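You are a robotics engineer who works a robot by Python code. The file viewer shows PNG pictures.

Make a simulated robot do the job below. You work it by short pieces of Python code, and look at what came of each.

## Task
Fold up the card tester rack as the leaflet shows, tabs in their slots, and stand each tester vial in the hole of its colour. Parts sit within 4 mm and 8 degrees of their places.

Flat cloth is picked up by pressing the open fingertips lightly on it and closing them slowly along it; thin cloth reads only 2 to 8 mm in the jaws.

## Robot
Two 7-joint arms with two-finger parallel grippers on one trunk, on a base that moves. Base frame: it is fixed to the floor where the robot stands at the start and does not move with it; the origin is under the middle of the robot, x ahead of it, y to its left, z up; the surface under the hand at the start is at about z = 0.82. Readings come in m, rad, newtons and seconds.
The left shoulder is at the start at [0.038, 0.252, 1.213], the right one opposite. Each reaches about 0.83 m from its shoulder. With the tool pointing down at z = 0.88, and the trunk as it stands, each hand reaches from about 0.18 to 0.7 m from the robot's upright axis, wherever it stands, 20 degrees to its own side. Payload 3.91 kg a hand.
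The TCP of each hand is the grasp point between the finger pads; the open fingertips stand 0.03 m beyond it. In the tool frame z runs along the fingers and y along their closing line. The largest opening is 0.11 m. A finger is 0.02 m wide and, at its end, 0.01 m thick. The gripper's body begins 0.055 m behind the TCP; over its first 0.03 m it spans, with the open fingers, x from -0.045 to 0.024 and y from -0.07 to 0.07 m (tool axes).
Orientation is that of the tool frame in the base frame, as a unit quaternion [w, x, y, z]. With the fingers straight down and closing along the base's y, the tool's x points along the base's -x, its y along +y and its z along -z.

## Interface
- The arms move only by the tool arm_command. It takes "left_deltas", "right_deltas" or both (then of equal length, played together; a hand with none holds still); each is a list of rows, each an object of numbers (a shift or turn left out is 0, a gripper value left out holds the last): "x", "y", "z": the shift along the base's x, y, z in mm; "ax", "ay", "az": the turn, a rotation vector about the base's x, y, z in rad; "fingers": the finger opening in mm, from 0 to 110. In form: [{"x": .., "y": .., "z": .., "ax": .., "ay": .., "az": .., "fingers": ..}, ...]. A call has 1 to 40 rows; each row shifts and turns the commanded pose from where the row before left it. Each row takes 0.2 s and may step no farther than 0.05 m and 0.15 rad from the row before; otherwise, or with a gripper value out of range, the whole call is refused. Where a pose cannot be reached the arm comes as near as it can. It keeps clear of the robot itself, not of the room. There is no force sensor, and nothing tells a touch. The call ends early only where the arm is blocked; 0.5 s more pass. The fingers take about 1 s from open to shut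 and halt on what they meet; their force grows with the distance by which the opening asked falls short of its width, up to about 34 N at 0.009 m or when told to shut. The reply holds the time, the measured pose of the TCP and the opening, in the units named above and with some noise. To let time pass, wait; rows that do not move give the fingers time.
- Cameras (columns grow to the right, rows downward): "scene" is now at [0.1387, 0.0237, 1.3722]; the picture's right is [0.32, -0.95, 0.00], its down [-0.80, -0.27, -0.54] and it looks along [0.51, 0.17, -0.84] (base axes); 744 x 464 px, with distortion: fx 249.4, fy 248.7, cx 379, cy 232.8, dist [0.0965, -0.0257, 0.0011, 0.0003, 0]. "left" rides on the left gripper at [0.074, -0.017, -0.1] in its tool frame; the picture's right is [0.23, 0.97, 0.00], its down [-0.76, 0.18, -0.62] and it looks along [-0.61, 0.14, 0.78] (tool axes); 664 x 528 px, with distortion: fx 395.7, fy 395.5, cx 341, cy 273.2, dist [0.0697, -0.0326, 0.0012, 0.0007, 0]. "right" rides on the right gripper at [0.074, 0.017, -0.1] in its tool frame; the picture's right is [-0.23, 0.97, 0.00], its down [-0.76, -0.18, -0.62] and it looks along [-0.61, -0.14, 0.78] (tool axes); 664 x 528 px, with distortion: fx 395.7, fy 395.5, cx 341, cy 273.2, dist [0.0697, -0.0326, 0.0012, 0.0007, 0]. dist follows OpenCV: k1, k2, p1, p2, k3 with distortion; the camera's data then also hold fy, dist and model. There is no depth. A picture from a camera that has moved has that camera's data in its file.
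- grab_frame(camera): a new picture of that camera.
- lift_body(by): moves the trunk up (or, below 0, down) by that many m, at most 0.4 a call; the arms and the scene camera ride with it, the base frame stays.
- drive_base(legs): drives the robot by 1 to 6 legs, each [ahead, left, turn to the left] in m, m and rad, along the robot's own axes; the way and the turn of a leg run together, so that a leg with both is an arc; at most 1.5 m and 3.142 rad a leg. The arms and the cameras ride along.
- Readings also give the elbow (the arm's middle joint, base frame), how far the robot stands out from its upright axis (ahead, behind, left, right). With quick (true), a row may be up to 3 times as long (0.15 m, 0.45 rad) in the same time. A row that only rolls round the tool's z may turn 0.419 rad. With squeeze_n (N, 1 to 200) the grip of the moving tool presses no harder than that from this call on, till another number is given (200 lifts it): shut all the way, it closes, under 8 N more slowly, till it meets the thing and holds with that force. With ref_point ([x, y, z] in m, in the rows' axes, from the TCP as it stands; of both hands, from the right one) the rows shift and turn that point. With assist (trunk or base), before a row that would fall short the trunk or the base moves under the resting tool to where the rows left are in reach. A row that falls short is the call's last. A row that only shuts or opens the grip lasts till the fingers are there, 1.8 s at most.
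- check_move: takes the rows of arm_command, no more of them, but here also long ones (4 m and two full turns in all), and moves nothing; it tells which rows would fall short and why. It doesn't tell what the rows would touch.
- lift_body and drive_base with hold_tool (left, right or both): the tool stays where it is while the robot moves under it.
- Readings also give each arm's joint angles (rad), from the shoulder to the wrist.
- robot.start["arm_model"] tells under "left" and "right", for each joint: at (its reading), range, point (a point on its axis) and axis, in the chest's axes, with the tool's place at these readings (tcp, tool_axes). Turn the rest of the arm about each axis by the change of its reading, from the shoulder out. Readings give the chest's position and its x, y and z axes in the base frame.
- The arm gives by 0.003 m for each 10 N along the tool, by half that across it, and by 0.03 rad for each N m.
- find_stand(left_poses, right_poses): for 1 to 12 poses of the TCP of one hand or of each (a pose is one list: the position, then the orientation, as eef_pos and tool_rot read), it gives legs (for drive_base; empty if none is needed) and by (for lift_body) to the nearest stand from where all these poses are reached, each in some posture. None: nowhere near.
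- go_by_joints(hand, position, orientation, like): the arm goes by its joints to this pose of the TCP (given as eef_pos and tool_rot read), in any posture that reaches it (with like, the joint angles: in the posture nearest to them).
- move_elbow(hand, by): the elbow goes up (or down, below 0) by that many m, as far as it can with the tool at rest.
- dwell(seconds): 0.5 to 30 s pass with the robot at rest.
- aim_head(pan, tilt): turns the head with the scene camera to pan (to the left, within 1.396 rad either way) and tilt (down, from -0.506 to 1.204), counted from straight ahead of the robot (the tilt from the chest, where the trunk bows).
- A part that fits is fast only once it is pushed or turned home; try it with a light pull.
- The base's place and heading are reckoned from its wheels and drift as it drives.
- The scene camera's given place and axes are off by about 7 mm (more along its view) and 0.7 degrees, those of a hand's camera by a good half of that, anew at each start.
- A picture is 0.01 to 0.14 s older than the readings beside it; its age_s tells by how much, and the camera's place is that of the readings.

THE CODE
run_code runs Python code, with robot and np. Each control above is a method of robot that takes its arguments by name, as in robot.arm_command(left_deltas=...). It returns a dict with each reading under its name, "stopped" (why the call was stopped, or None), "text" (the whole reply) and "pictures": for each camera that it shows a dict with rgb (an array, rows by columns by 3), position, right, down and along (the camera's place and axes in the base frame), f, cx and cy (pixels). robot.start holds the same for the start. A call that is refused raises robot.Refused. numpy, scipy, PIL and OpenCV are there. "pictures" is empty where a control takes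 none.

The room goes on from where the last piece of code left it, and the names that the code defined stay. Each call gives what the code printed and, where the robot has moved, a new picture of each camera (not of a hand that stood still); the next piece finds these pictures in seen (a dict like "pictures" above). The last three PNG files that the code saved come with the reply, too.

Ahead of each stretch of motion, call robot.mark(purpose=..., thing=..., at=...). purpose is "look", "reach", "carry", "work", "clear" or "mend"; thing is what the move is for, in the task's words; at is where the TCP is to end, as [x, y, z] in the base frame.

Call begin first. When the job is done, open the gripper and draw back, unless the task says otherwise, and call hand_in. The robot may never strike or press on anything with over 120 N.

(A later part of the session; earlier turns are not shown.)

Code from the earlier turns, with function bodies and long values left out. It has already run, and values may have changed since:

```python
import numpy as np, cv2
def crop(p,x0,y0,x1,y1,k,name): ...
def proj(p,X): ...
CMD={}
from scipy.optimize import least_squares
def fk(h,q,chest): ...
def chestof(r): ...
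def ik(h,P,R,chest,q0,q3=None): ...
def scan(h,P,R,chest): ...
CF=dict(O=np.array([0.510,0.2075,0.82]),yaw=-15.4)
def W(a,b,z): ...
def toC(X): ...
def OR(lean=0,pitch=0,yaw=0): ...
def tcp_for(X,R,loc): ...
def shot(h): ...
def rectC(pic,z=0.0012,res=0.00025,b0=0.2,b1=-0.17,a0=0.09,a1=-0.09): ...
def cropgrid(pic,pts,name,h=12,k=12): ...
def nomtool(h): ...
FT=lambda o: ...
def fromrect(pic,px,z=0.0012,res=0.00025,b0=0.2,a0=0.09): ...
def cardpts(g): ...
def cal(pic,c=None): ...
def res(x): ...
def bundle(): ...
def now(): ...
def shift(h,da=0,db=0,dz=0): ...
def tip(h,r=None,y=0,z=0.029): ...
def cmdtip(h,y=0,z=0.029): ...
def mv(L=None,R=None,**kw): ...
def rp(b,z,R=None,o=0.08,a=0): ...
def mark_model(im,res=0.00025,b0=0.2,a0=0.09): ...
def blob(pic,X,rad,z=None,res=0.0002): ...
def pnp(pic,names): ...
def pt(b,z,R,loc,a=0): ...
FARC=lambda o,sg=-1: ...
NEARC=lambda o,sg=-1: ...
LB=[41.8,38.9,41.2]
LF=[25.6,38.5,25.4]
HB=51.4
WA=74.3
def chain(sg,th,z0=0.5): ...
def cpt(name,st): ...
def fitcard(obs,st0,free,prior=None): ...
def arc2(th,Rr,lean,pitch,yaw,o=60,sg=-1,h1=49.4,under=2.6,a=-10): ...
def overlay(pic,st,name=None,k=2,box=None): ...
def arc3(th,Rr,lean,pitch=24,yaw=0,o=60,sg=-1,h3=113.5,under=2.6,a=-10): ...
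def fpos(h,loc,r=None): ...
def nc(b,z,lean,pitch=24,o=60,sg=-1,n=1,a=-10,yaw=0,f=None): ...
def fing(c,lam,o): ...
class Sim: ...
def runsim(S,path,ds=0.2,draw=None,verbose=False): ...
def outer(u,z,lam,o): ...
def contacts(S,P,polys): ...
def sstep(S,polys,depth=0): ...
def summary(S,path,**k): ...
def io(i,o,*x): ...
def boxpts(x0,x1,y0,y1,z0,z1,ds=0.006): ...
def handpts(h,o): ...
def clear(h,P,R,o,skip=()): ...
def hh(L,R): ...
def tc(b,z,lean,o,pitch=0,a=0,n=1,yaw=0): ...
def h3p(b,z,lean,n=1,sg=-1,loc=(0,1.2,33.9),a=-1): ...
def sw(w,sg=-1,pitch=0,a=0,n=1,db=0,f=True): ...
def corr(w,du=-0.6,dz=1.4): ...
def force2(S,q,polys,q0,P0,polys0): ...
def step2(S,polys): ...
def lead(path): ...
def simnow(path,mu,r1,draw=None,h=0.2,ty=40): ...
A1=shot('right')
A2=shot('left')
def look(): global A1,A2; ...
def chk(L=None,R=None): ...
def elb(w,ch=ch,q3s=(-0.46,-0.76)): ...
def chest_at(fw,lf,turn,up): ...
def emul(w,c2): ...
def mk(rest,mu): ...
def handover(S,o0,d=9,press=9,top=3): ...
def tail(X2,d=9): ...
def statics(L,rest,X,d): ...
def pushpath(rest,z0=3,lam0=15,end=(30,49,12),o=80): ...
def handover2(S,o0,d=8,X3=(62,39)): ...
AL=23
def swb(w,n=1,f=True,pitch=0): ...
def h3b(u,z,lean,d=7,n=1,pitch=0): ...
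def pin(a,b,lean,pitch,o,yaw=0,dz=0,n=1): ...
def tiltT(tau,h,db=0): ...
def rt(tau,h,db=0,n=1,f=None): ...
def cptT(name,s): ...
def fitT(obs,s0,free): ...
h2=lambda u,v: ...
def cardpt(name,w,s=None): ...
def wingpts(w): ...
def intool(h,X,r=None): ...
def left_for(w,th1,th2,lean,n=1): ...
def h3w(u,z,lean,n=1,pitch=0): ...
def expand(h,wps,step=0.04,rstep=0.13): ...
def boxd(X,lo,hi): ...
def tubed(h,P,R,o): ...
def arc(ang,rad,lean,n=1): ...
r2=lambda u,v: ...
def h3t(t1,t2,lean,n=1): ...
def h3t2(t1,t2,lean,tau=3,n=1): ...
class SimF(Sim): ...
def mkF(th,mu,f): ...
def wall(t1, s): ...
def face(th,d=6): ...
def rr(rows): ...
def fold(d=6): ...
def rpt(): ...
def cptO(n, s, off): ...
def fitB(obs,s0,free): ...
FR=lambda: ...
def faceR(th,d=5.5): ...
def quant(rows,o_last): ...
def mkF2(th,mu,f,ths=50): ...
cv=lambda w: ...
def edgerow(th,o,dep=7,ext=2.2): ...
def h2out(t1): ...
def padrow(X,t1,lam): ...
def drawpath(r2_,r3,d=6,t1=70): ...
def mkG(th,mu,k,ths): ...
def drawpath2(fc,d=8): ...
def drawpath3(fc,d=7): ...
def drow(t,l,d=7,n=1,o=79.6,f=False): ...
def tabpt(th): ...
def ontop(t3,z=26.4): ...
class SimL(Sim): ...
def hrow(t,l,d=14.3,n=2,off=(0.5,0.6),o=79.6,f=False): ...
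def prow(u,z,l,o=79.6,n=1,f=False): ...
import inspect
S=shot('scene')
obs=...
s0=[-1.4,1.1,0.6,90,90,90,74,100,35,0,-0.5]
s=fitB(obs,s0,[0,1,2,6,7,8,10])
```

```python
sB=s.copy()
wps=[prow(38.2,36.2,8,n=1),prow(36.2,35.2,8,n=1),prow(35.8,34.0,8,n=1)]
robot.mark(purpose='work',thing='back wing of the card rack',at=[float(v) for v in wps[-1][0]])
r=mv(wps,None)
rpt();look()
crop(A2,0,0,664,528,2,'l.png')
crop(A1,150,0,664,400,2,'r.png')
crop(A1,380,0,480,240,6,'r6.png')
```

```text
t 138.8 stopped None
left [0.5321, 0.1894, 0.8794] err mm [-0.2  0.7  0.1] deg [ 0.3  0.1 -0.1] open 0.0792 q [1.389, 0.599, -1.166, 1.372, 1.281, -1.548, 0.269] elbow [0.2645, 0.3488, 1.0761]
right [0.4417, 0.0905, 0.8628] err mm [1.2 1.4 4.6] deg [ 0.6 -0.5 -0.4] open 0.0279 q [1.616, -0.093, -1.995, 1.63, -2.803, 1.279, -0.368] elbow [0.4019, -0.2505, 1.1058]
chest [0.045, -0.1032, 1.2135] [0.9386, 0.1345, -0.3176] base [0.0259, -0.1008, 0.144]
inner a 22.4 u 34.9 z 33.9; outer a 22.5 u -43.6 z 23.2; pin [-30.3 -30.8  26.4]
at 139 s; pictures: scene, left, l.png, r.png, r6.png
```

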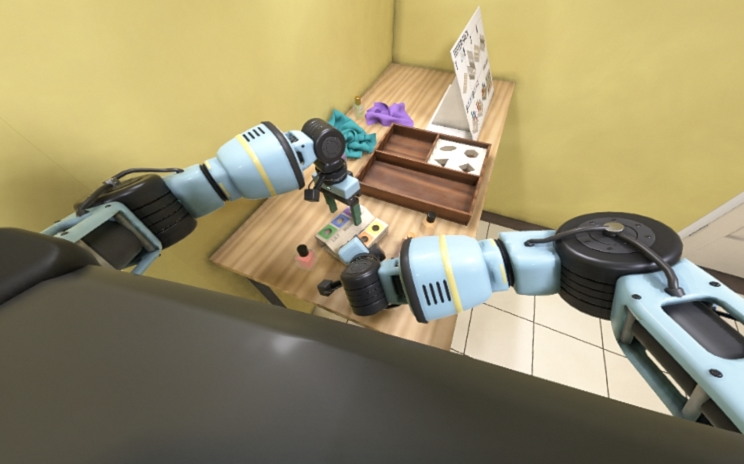

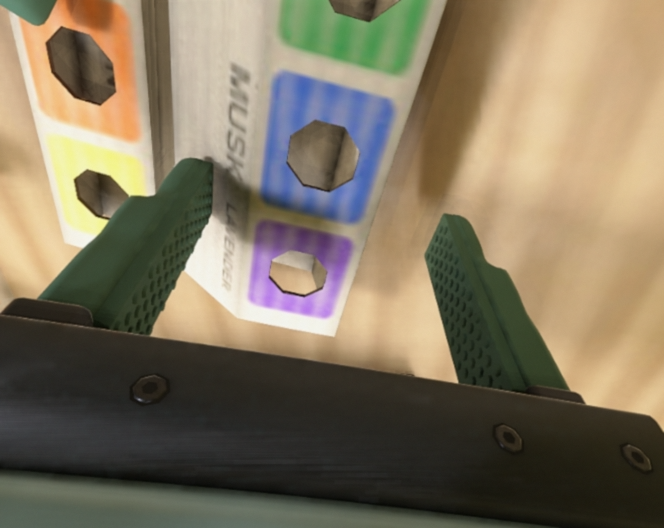

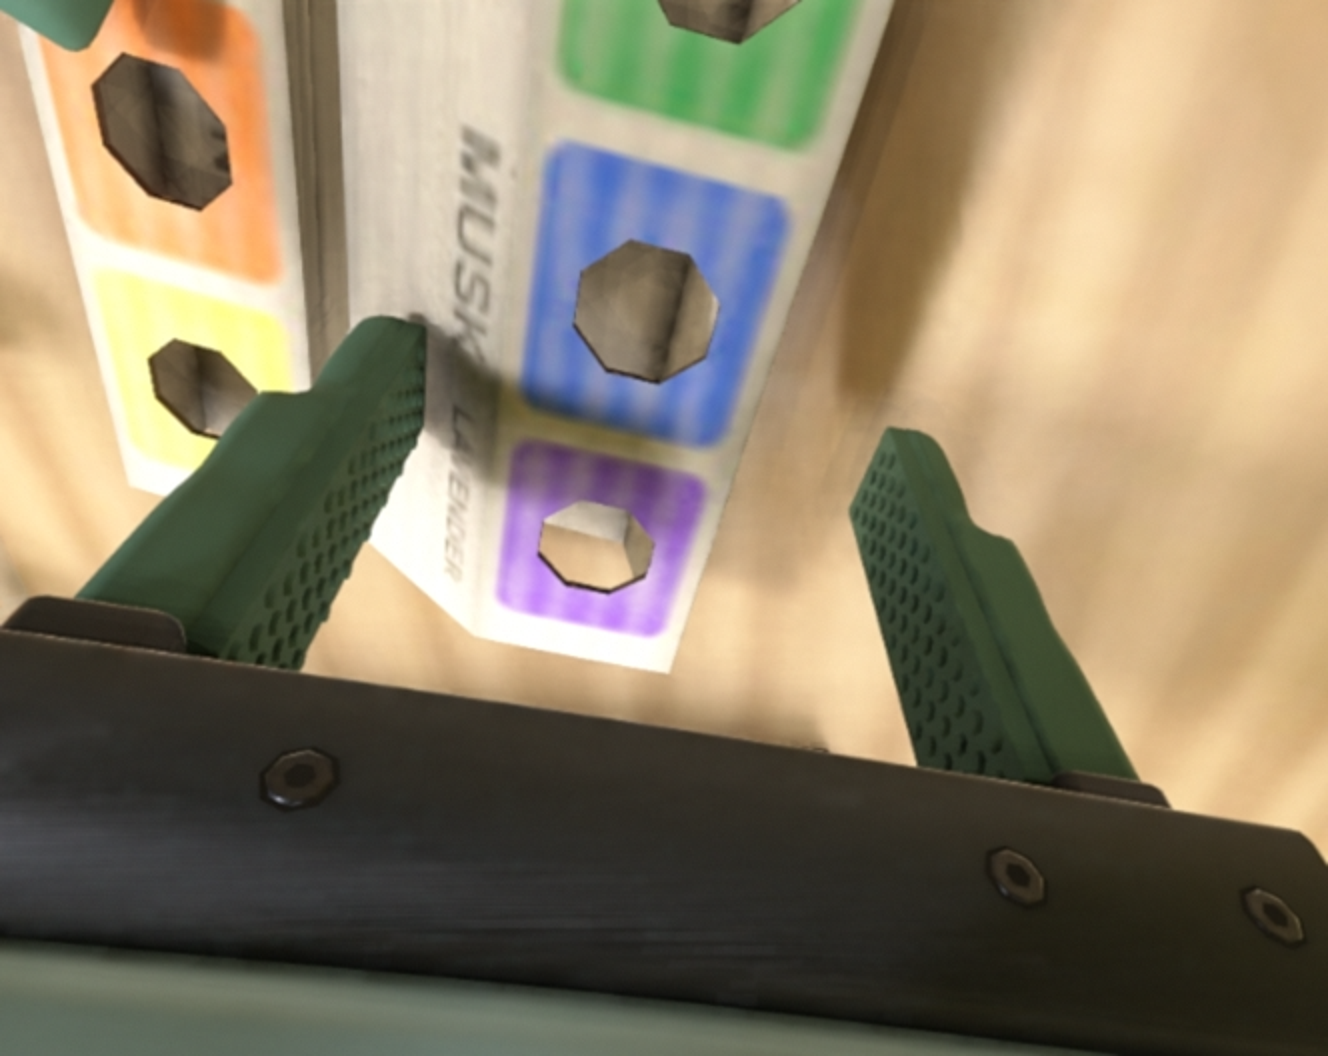

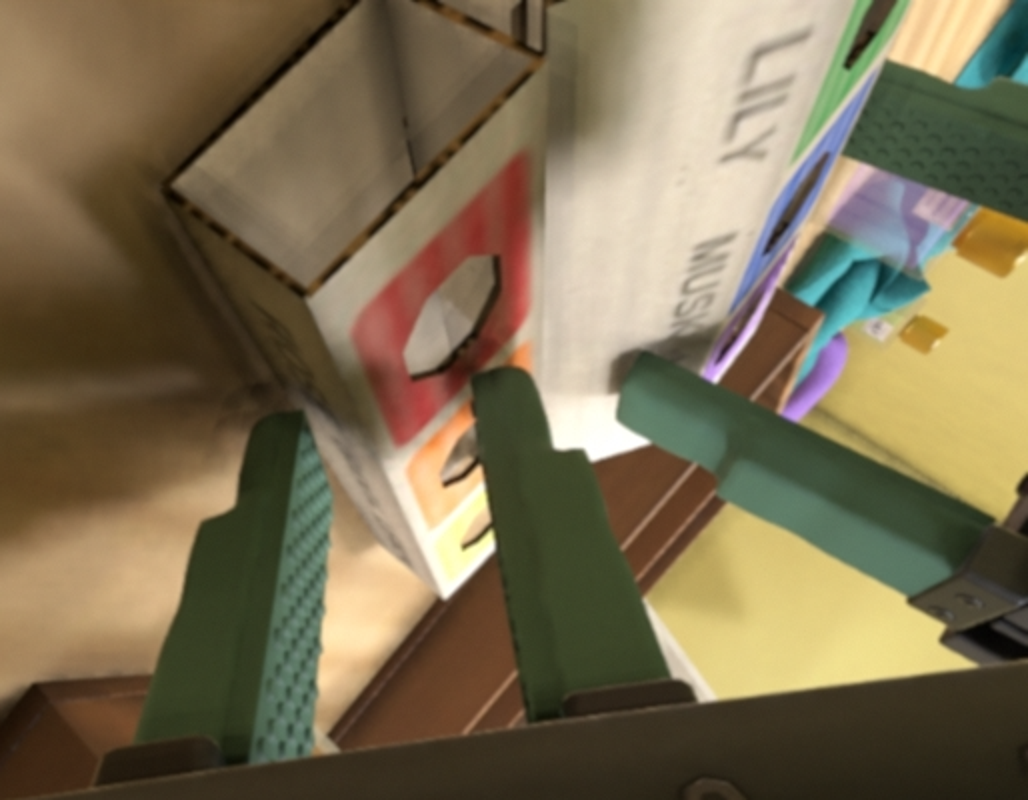

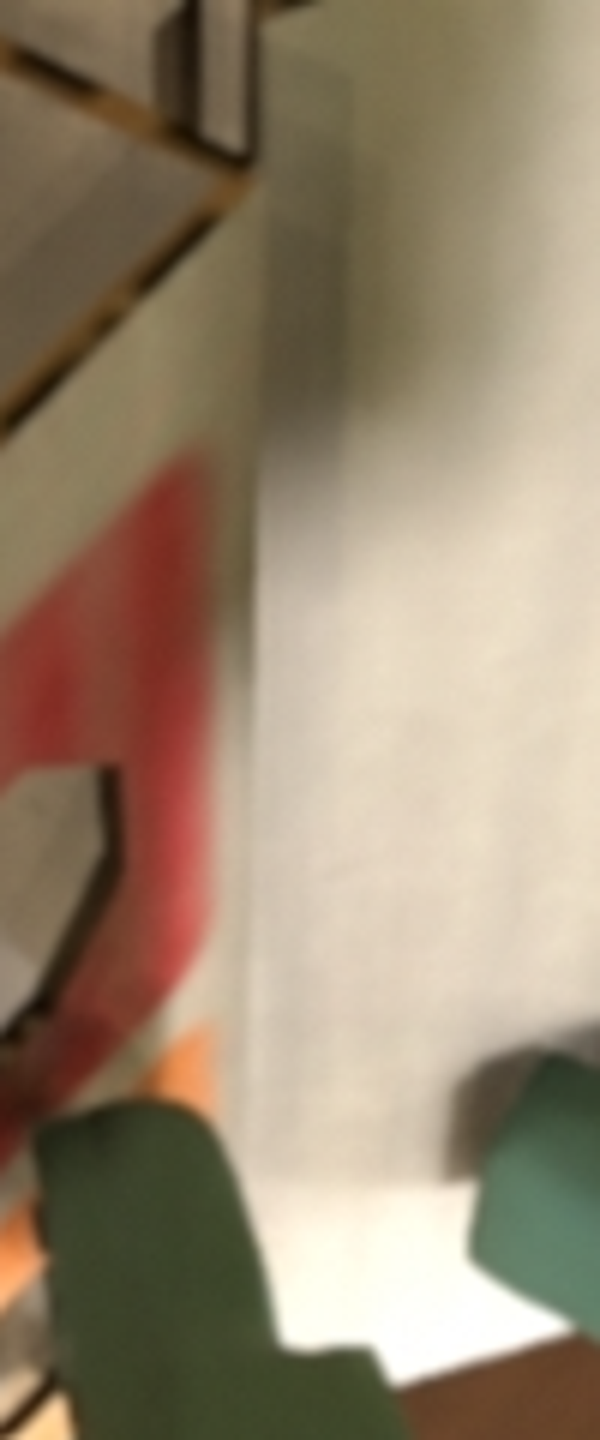

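```python
obs=FR()+[(A2,(1,2,WA),h2(476,635),1.7),(A2,(1,1,WA),h2(669,673),1.7),(A2,(1,1,0,19.4),h2(646,311),1.0),(A2,(1,1,45.5,19.4),h2(596,546),1.0)]
# tip edge line in left picture
def fitE(obs,lines,s0,free):
    s0=np.array(s0,float)
    def f(v):
        s=s0.copy();s[free]=v
        res=[proj(cal(o[0]),cptO(o[1],s,o[3]) if len(o)>3 else cptT(o[1],s))[0]-o[2] for o in obs]
        for pic,(n1,n2),uv,off in lines:
            A=cptO(n1,s,off);B=cptO(n2,s,off);X=np.linspace(A,B,200);p=proj(cal(pic),X);i=np.argmin(np.linalg.norm(p-uv,axis=1));i=min(max(i,1),198);t=p[i+1]-p[i-1];t/=np.linalg.norm(t)
            res.append([t[0]*(p[i]-uv)[1]-t[1]*(p[i]-uv)[0]])
        return np.r_[np.concatenate(res),(v-s0[free])*0.02]
    o=least_squares(f,s0[free],diff_step=1e-3);s=s0.copy();s[free]=o.x;print('state',s.round(1),'res',o.fun[:-len(free)].round(1))
    print('  chain',[(round(float(HB-X[1]),1),round(float(X[2]-0.5),1)) for X in [toC(cptT((1,k,AL),s))*1e3 for k in range(4)]]);return s
TIP=((1,3,-WA),(1,3,WA))
lines=[(A2,TIP,h2(339,20),1.7),(A2,TIP,h2(349,300),1.7),(A2,((1,2,WA),(1,3,WA)),h2(375,545),1.7)]
s=fitE(obs,lines,sB,[0,1,2,6,7,8,10])
overlay(A2,np.r_[s[:9]],'l.png');
```

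```text
state [ -0.    1.5   0.3  90.   90.   90.   67.6 107.7  38.6   0.   -1.3] res [-1.5 -2.4  1.8  1.2 -0.3  1.6 -0.6 -1.  -0.7  0.4 -0.2  1.1  0.  -0.2  1.1  0.4  1.2 -0.5  1.4]
  chain [(-1.6, -1.3), (-17.6, 37.3), (21.2, 40.6), (55.4, 17.7)]
at 139 s; pictures: l.png
```

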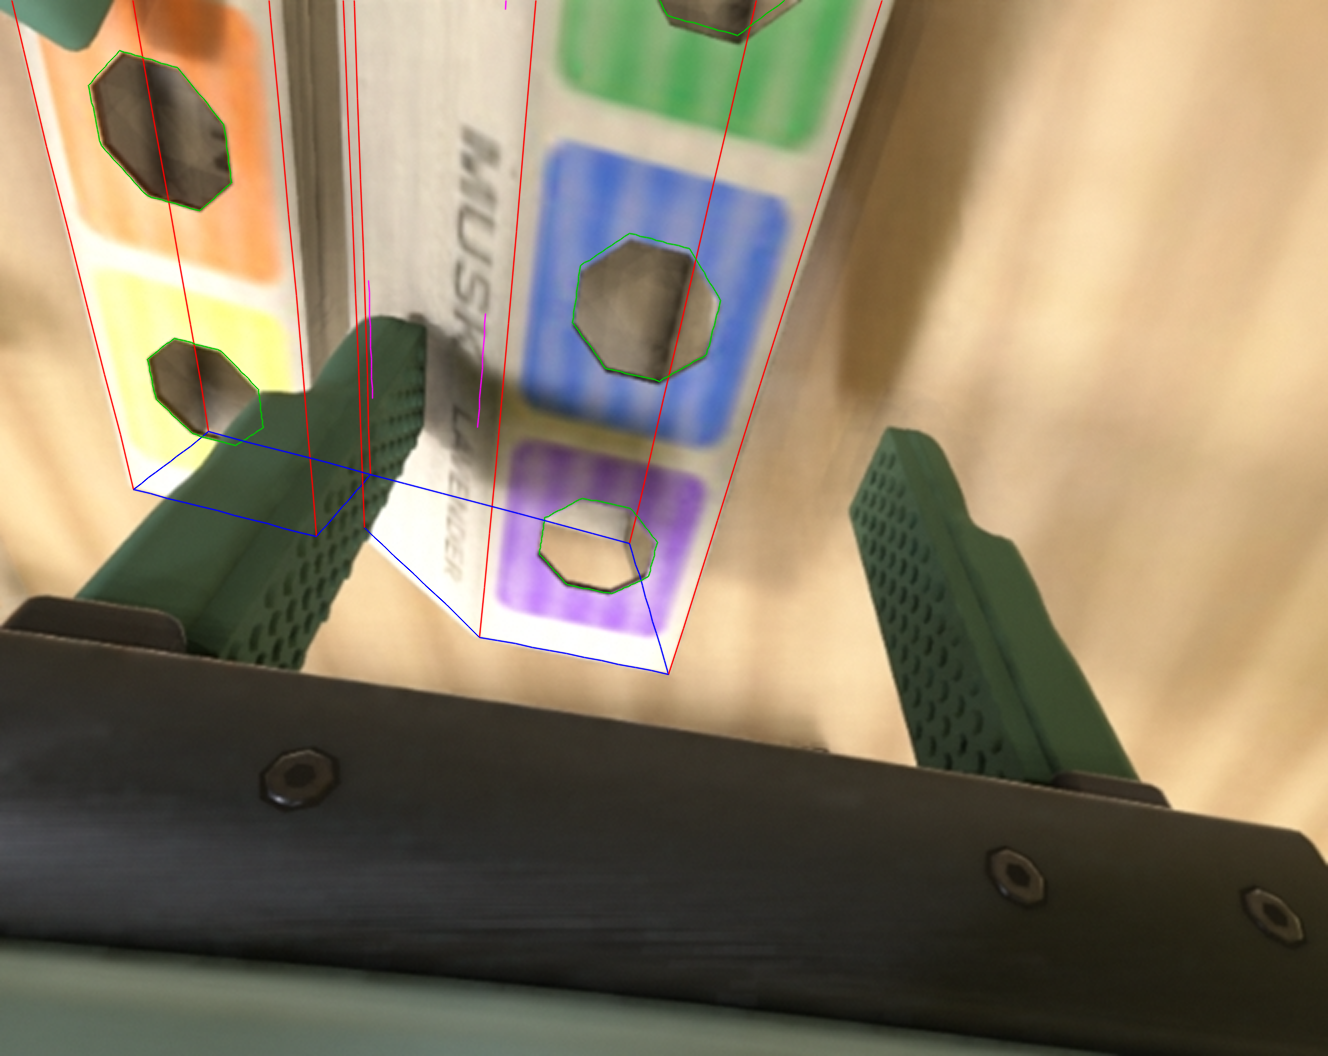

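```python
sB=s.copy()
wps=[prow(38.0,29.5,6.5,n=1),prow(40.0,25,5,n=1),prow(42.0,20.5,3.5,n=1)]
print([hh((w[0],w[1],79.6),(CMD['right'][0],CMD['right'][1],27)) for w in wps],[clear('left',w[0],w[1],79.6) for w in wps])
robot.mark(purpose='work',thing='back wing of the card rack',at=[float(v) for v in wps[-1][0]])
r=mv(wps,None)
rpt();look()
crop(A2,0,0,664,528,2,'l.png')
crop(A1,150,0,664,400,2,'r.png')
```

```text
[44, 42, 39] ['body-tray 46', 'body-tray 45', 'body-tray 44']
t 139.9 stopped None
left [0.5307, 0.18, 0.8692] err mm [ 0.5 -0.8  0.1] deg [-0.   0.4 -0. ] open 0.0792 q [1.388, 0.578, -1.204, 1.395, 1.21, -1.553, 0.325] elbow [0.2665, 0.3449, 1.0726]
right [0.4417, 0.0905, 0.8629] err mm [1.2 1.4 4.7] deg [ 0.6 -0.5 -0.4] open 0.0279 q [1.616, -0.093, -1.995, 1.63, -2.803, 1.279, -0.368] elbow [0.4019, -0.2505, 1.1058]
chest [0.045, -0.1032, 1.2135] [0.9386, 0.1344, -0.3176] base [0.0259, -0.1009, 0.144]
inner a 23.5 u 42.5 z 20.7; outer a 23.5 u -36.5 z 15.6; pin [-30.3 -30.8  26.5]
at 140 s; pictures: scene, left, l.png, r.png
```

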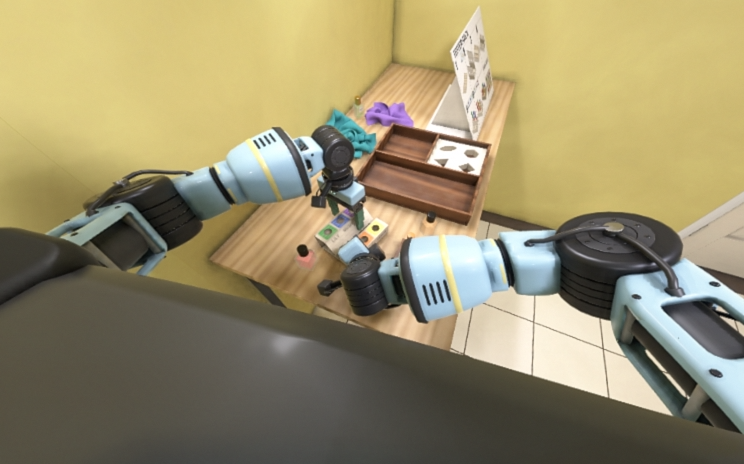

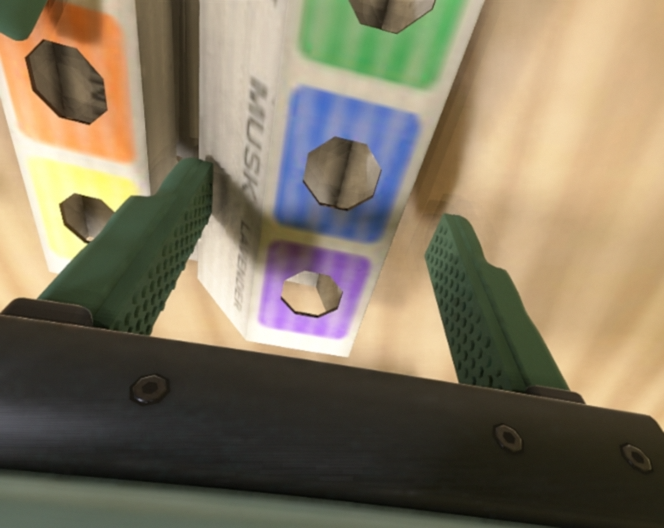

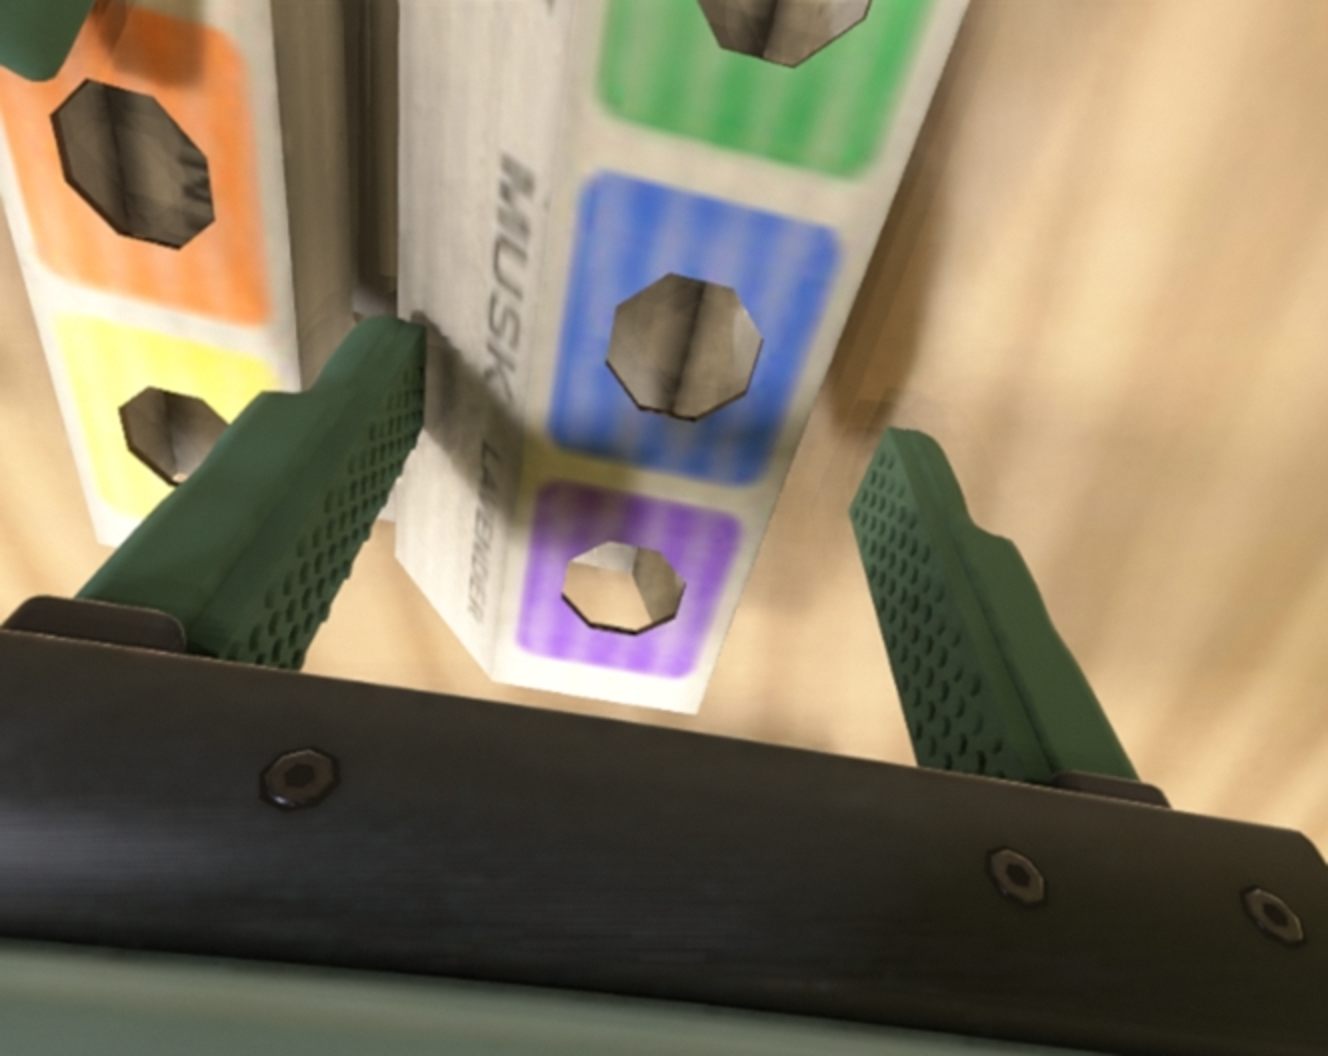

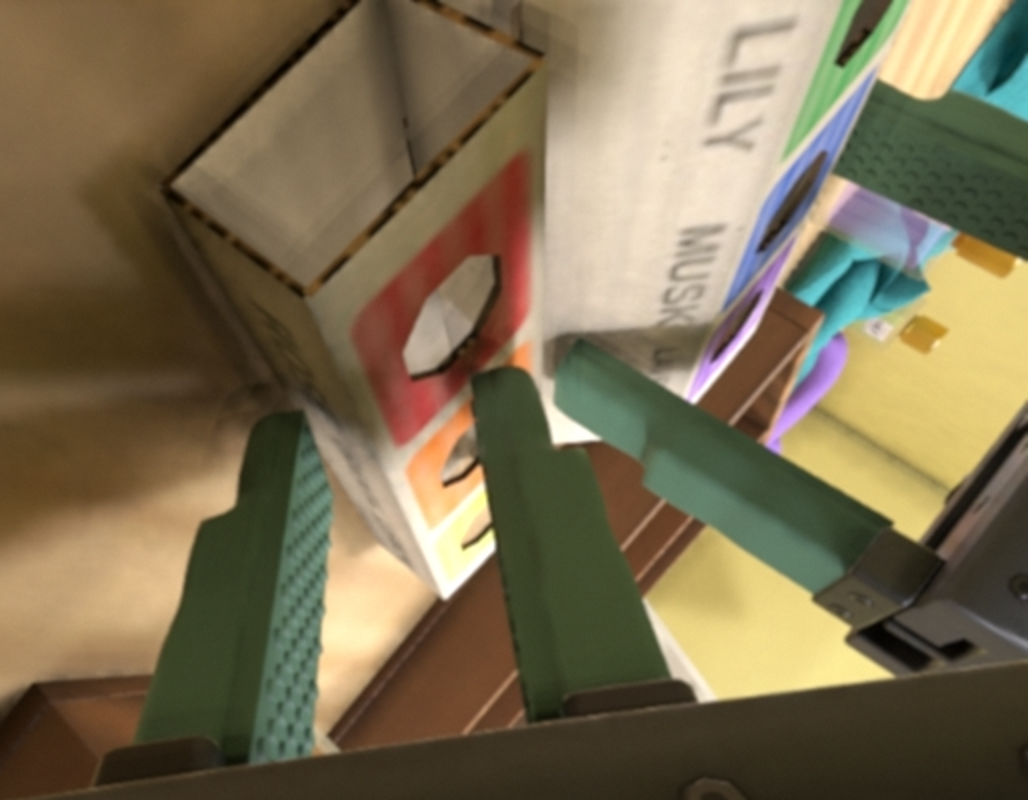

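```python
obs=FR()+[(A2,(1,2,WA),h2(494,679),1.7),(A2,(1,1,WA),h2(697,714),1.7),(A2,(1,1,0,19.4),h2(684,347),1.0),(A2,(1,1,45.5,19.4),h2(623,588),1.0),(A2,(1,3,WA),h2(395,556),1.7)]
lines=[(A2,TIP,h2(399,20),1.7),(A2,TIP,h2(398,280),1.7)]
s=fitE(obs,lines,sB,[0,1,2,6,7,8,10])
print(faceR(s[6:9],0),faceR(s[6:9],10),faceR(s[6:9],15))
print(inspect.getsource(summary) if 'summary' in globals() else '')
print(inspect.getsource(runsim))
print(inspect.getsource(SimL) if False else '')
```

```text
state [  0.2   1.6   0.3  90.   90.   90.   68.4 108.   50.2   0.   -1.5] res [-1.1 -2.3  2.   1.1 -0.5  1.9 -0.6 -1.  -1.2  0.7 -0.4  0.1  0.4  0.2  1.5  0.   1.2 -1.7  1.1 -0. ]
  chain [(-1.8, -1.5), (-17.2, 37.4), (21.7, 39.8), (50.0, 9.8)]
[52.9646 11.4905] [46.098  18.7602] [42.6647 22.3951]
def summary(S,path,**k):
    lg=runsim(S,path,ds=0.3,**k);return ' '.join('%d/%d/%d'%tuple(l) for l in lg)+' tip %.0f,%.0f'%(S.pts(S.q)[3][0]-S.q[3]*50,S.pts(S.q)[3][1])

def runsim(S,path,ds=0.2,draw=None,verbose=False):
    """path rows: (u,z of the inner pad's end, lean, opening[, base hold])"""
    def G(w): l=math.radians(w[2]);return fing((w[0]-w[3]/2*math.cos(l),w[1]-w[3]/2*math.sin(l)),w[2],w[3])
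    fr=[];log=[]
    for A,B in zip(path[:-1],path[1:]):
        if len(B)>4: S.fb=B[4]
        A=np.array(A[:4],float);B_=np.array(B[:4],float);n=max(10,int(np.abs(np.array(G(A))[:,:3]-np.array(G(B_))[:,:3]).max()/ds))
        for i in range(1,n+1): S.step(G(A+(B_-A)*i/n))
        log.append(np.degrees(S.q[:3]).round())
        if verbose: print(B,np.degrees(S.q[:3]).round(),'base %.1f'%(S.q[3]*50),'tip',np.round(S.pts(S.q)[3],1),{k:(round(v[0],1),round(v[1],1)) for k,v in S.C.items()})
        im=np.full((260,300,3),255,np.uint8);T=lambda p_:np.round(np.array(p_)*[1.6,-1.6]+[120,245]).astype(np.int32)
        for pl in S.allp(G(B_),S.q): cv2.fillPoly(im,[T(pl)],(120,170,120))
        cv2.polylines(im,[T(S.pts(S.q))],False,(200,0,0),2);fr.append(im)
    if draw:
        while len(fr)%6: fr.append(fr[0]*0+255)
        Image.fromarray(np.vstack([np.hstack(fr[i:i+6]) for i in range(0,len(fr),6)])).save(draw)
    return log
at 140 s; pictures: none, as the robot has not moved
```

```python
sB=s.copy()
rows=[(42.0,17.8,2.5,76),(41.8,15.2,1.5,72),(41.6,13,0.5,68),(41.2,11.5,0,64),(40.8,10.8,0,60)]
wps=[swb(w) for w in rows]
print([hh(w,(CMD['right'][0],CMD['right'][1],27)) for w in wps],[clear('left',w[0],w[1],w[2]) for w in wps])
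robot.mark(purpose='work',thing='back wing of the card rack',at=[float(v) for v in wps[-1][0]])
r=mv(wps,None)
rpt();look()
crop(A2,0,0,664,528,2,'l.png')
crop(A1,150,0,664,400,2,'r.png')
```

```text
[38, 37, 37, 37, 37] ['body-tray 44', 'body-tray 44', 'body-tray 44', 'body-tray 45', 'body-tray 44']
t 141.3 stopped None
left [0.5268, 0.1701, 0.8613] err mm [-0.6 -0.8 -0.6] deg [ 0.1  0.2 -0.1] open 0.0579 q [1.396, 0.56, -1.258, 1.422, 1.155, -1.543, 0.387] elbow [0.272, 0.3379, 1.0757]
right [0.4416, 0.0904, 0.8629] err mm [1.1 1.3 4.7] deg [ 0.5 -0.6 -0.3] open 0.0279 q [1.614, -0.093, -1.997, 1.628, -2.803, 1.279, -0.368] elbow [0.4011, -0.2497, 1.1073]
chest [0.0448, -0.1031, 1.214] [0.9391, 0.1345, -0.3163] base [0.0259, -0.1008, 0.146]
inner a 22.5 u 40.6 z 10.2; outer a 22.6 u -17.3 z 10.2; pin [-30.4 -30.9  26.5]
at 141 s; pictures: scene, left, l.png, r.png
```

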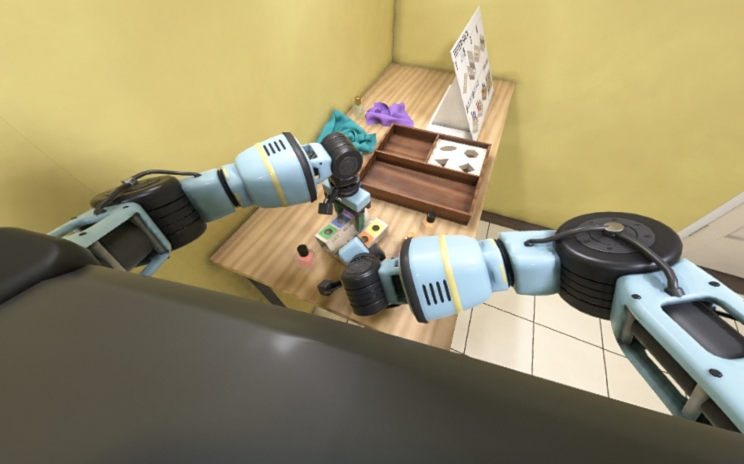

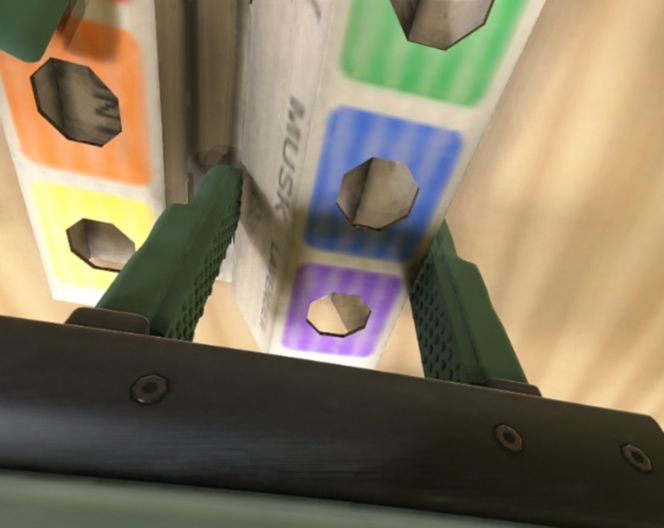

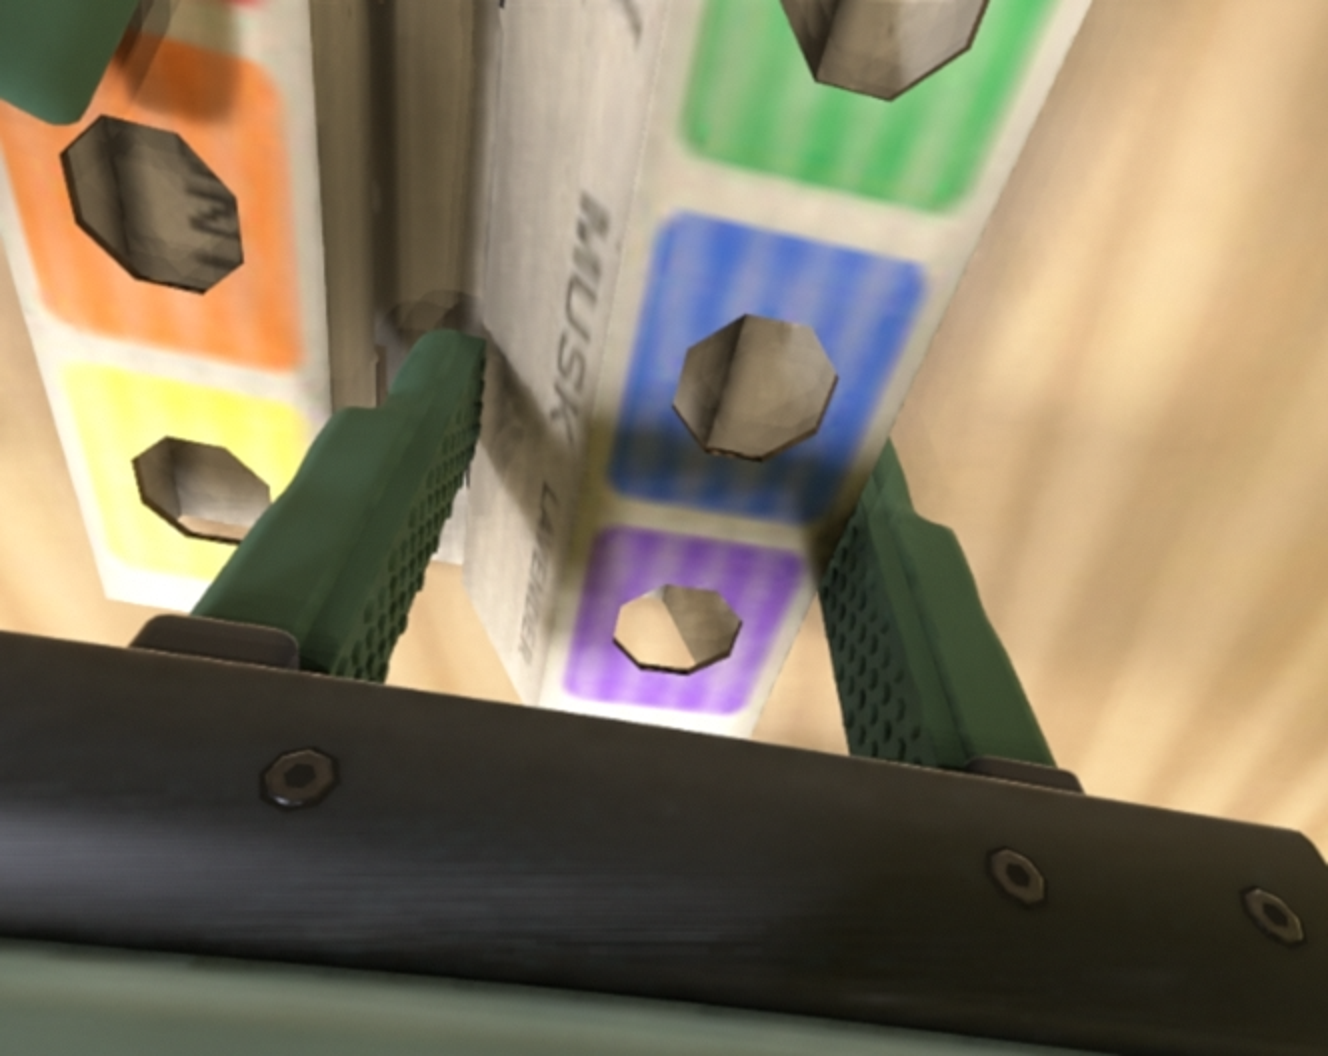

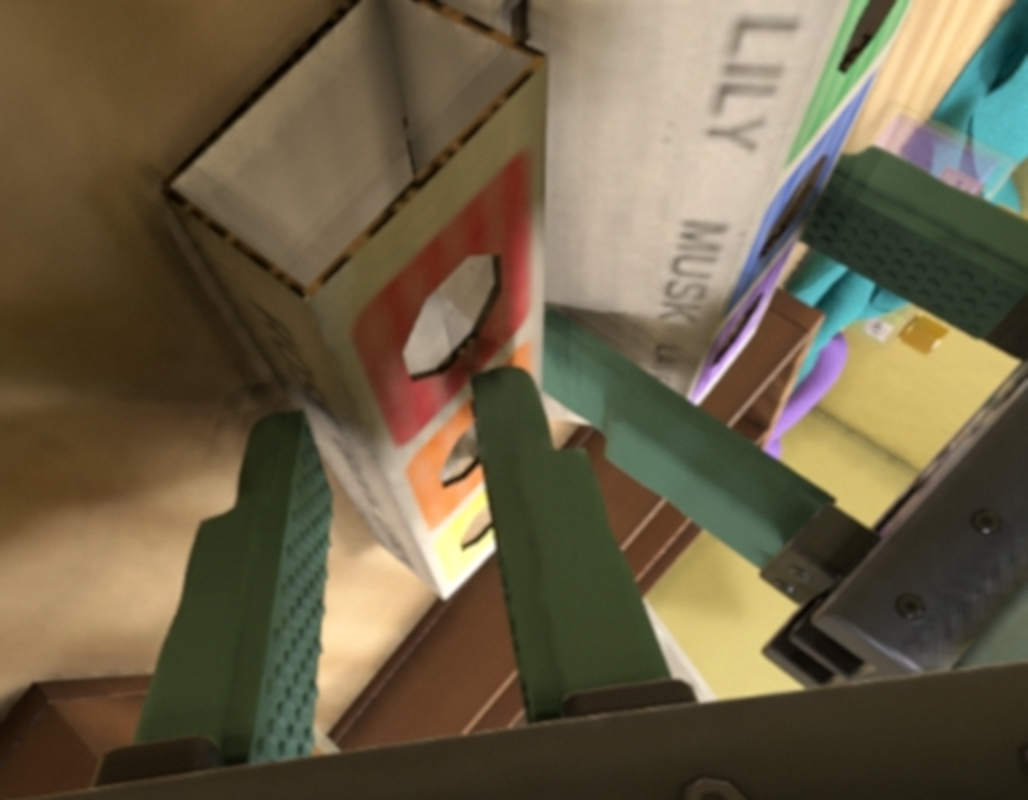

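```python
obs=FR()+[(A2,(1,1,0,19.4),h2(755,388),1.0),(A2,(1,1,45.5,19.4),h2(677,629),1.0),(A2,(1,3,WA),h2(464,587),1.7)]
H2=((1,1,-WA),(1,1,WA));H3=((1,2,-WA),(1,2,WA))
lines=[(A2,TIP,h2(500,30),1.7),(A2,TIP,h2(480,290),1.7),(A2,H2,h2(1090,3),1.7),(A2,H2,h2(755,730),1.7),(A2,((1,2,WA),(1,3,WA)),h2(525,698),1.7),(A2,H3,h2(540,700),1.7)]
s=fitE(obs,lines,sB,[0,1,2,6,7,8,10])
crop(A2,170,0,300,310,4,'l.png')
overlay(A2,np.r_[s[:9]],'o.png');
```

```text
state [ -0.3   1.6   0.5  90.   90.   90.   68.4 109.9  61.3   0.   -1.1] res [-1.7 -2.3  1.6  1.4 -0.2  1.3 -0.4 -1.   0.9  1.4  1.9  1.6 -0.6 -3.7  0.9 -1.2  1.3 -1.3 -1.6  0.3]
  chain [(-1.8, -1.1), (-17.2, 37.7), (21.7, 38.9), (42.6, 3.4)]
at 141 s; pictures: l.png, o.png
```

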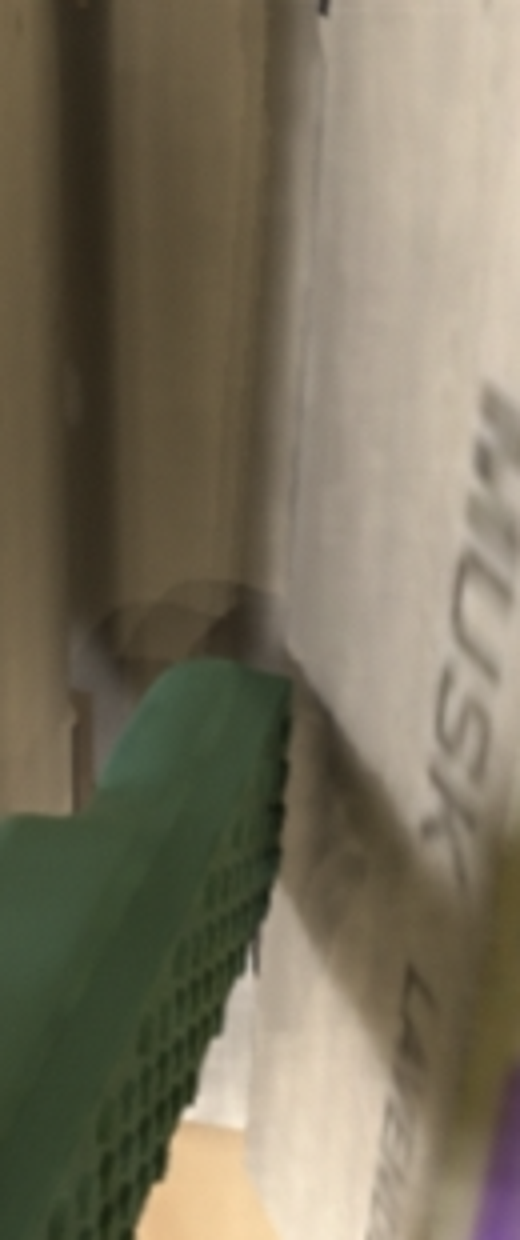

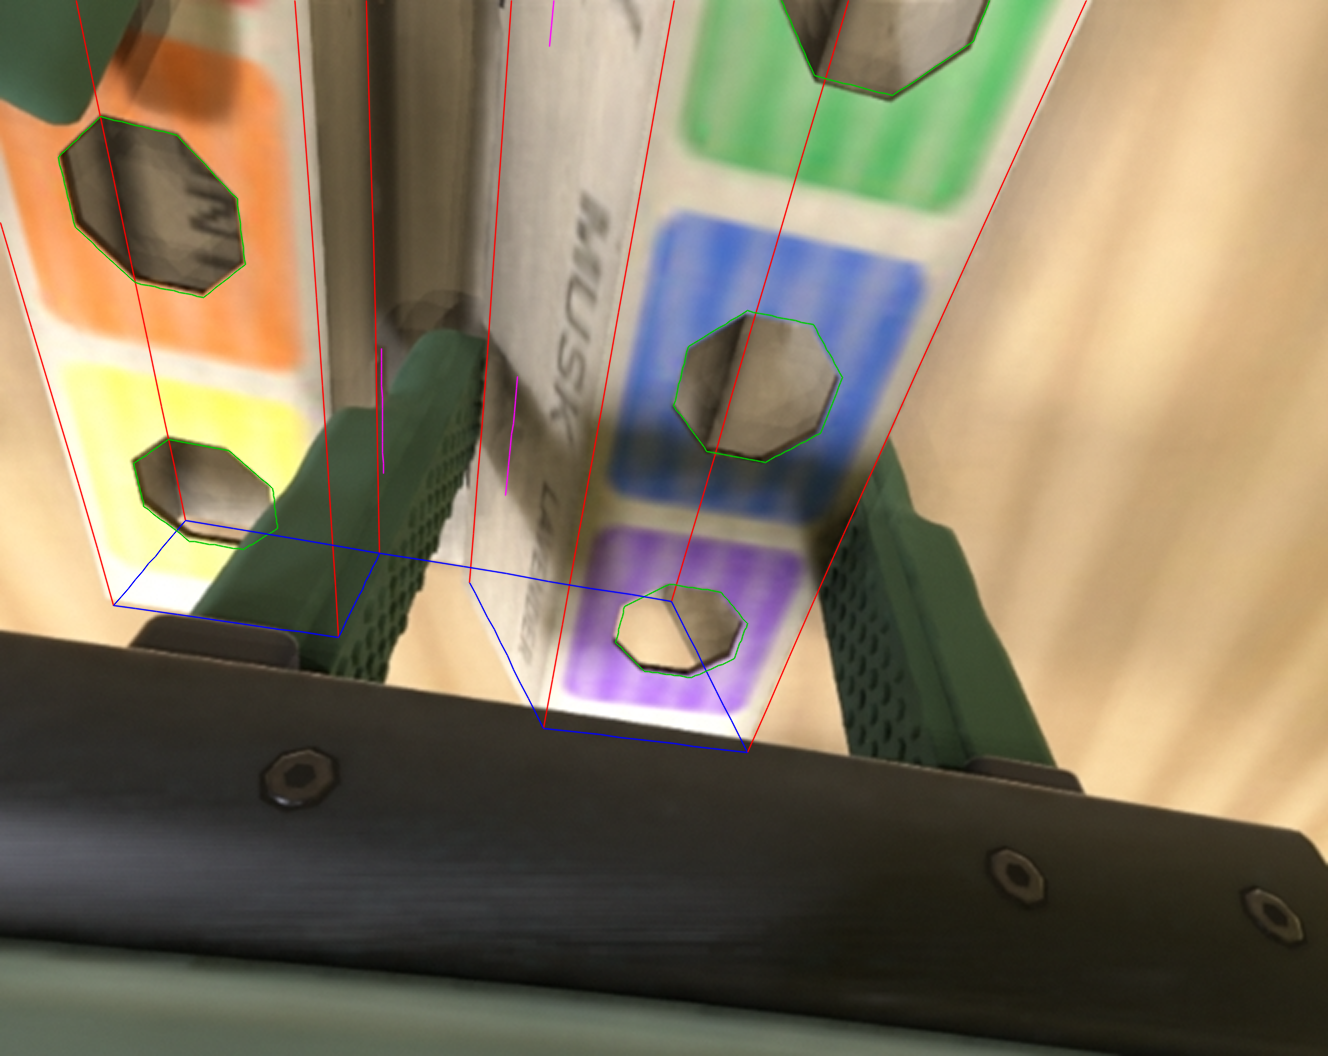

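```python
sB=s.copy()
rows=[(40.7,10.8,0,54.5),(40.4,10.8,0,51),(40.1,11,0,47.5),(39.8,11.2,0,44)]
wps=[swb(w) for w in rows]
print([hh(w,(CMD['right'][0],CMD['right'][1],27)) for w in wps])
robot.mark(purpose='work',thing='back wing of the card rack',at=[float(v) for v in wps[-1][0]])
r=mv(wps,None)
rpt();look()
crop(A2,0,0,664,528,2,'l.png')
crop(A1,150,0,664,400,2,'r.png')
```

```text
[35, 34, 33, 32]
t 142.3 stopped None
left [0.5255, 0.1643, 0.8617] err mm [ 0.   0.2 -0.6] deg [ 0.1 -0.   0. ] open 0.0446 q [1.395, 0.553, -1.26, 1.438, 1.148, -1.548, 0.407] elbow [0.2714, 0.3346, 1.0696]
right [0.4416, 0.0904, 0.8628] err mm [1.1 1.3 4.6] deg [ 0.6 -0.6 -0.2] open 0.0279 q [1.614, -0.093, -1.997, 1.628, -2.805, 1.279, -0.367] elbow [0.4011, -0.2497, 1.1073]
chest [0.0449, -0.1031, 1.2139] [0.939, 0.1344, -0.3166] base [0.0259, -0.1009, 0.144]
inner a 23.0 u 39.9 z 10.6; outer a 23.0 u -4.7 z 10.6; pin [-30.5 -30.9  26.5]
at 142 s; pictures: scene, left, l.png, r.png
```

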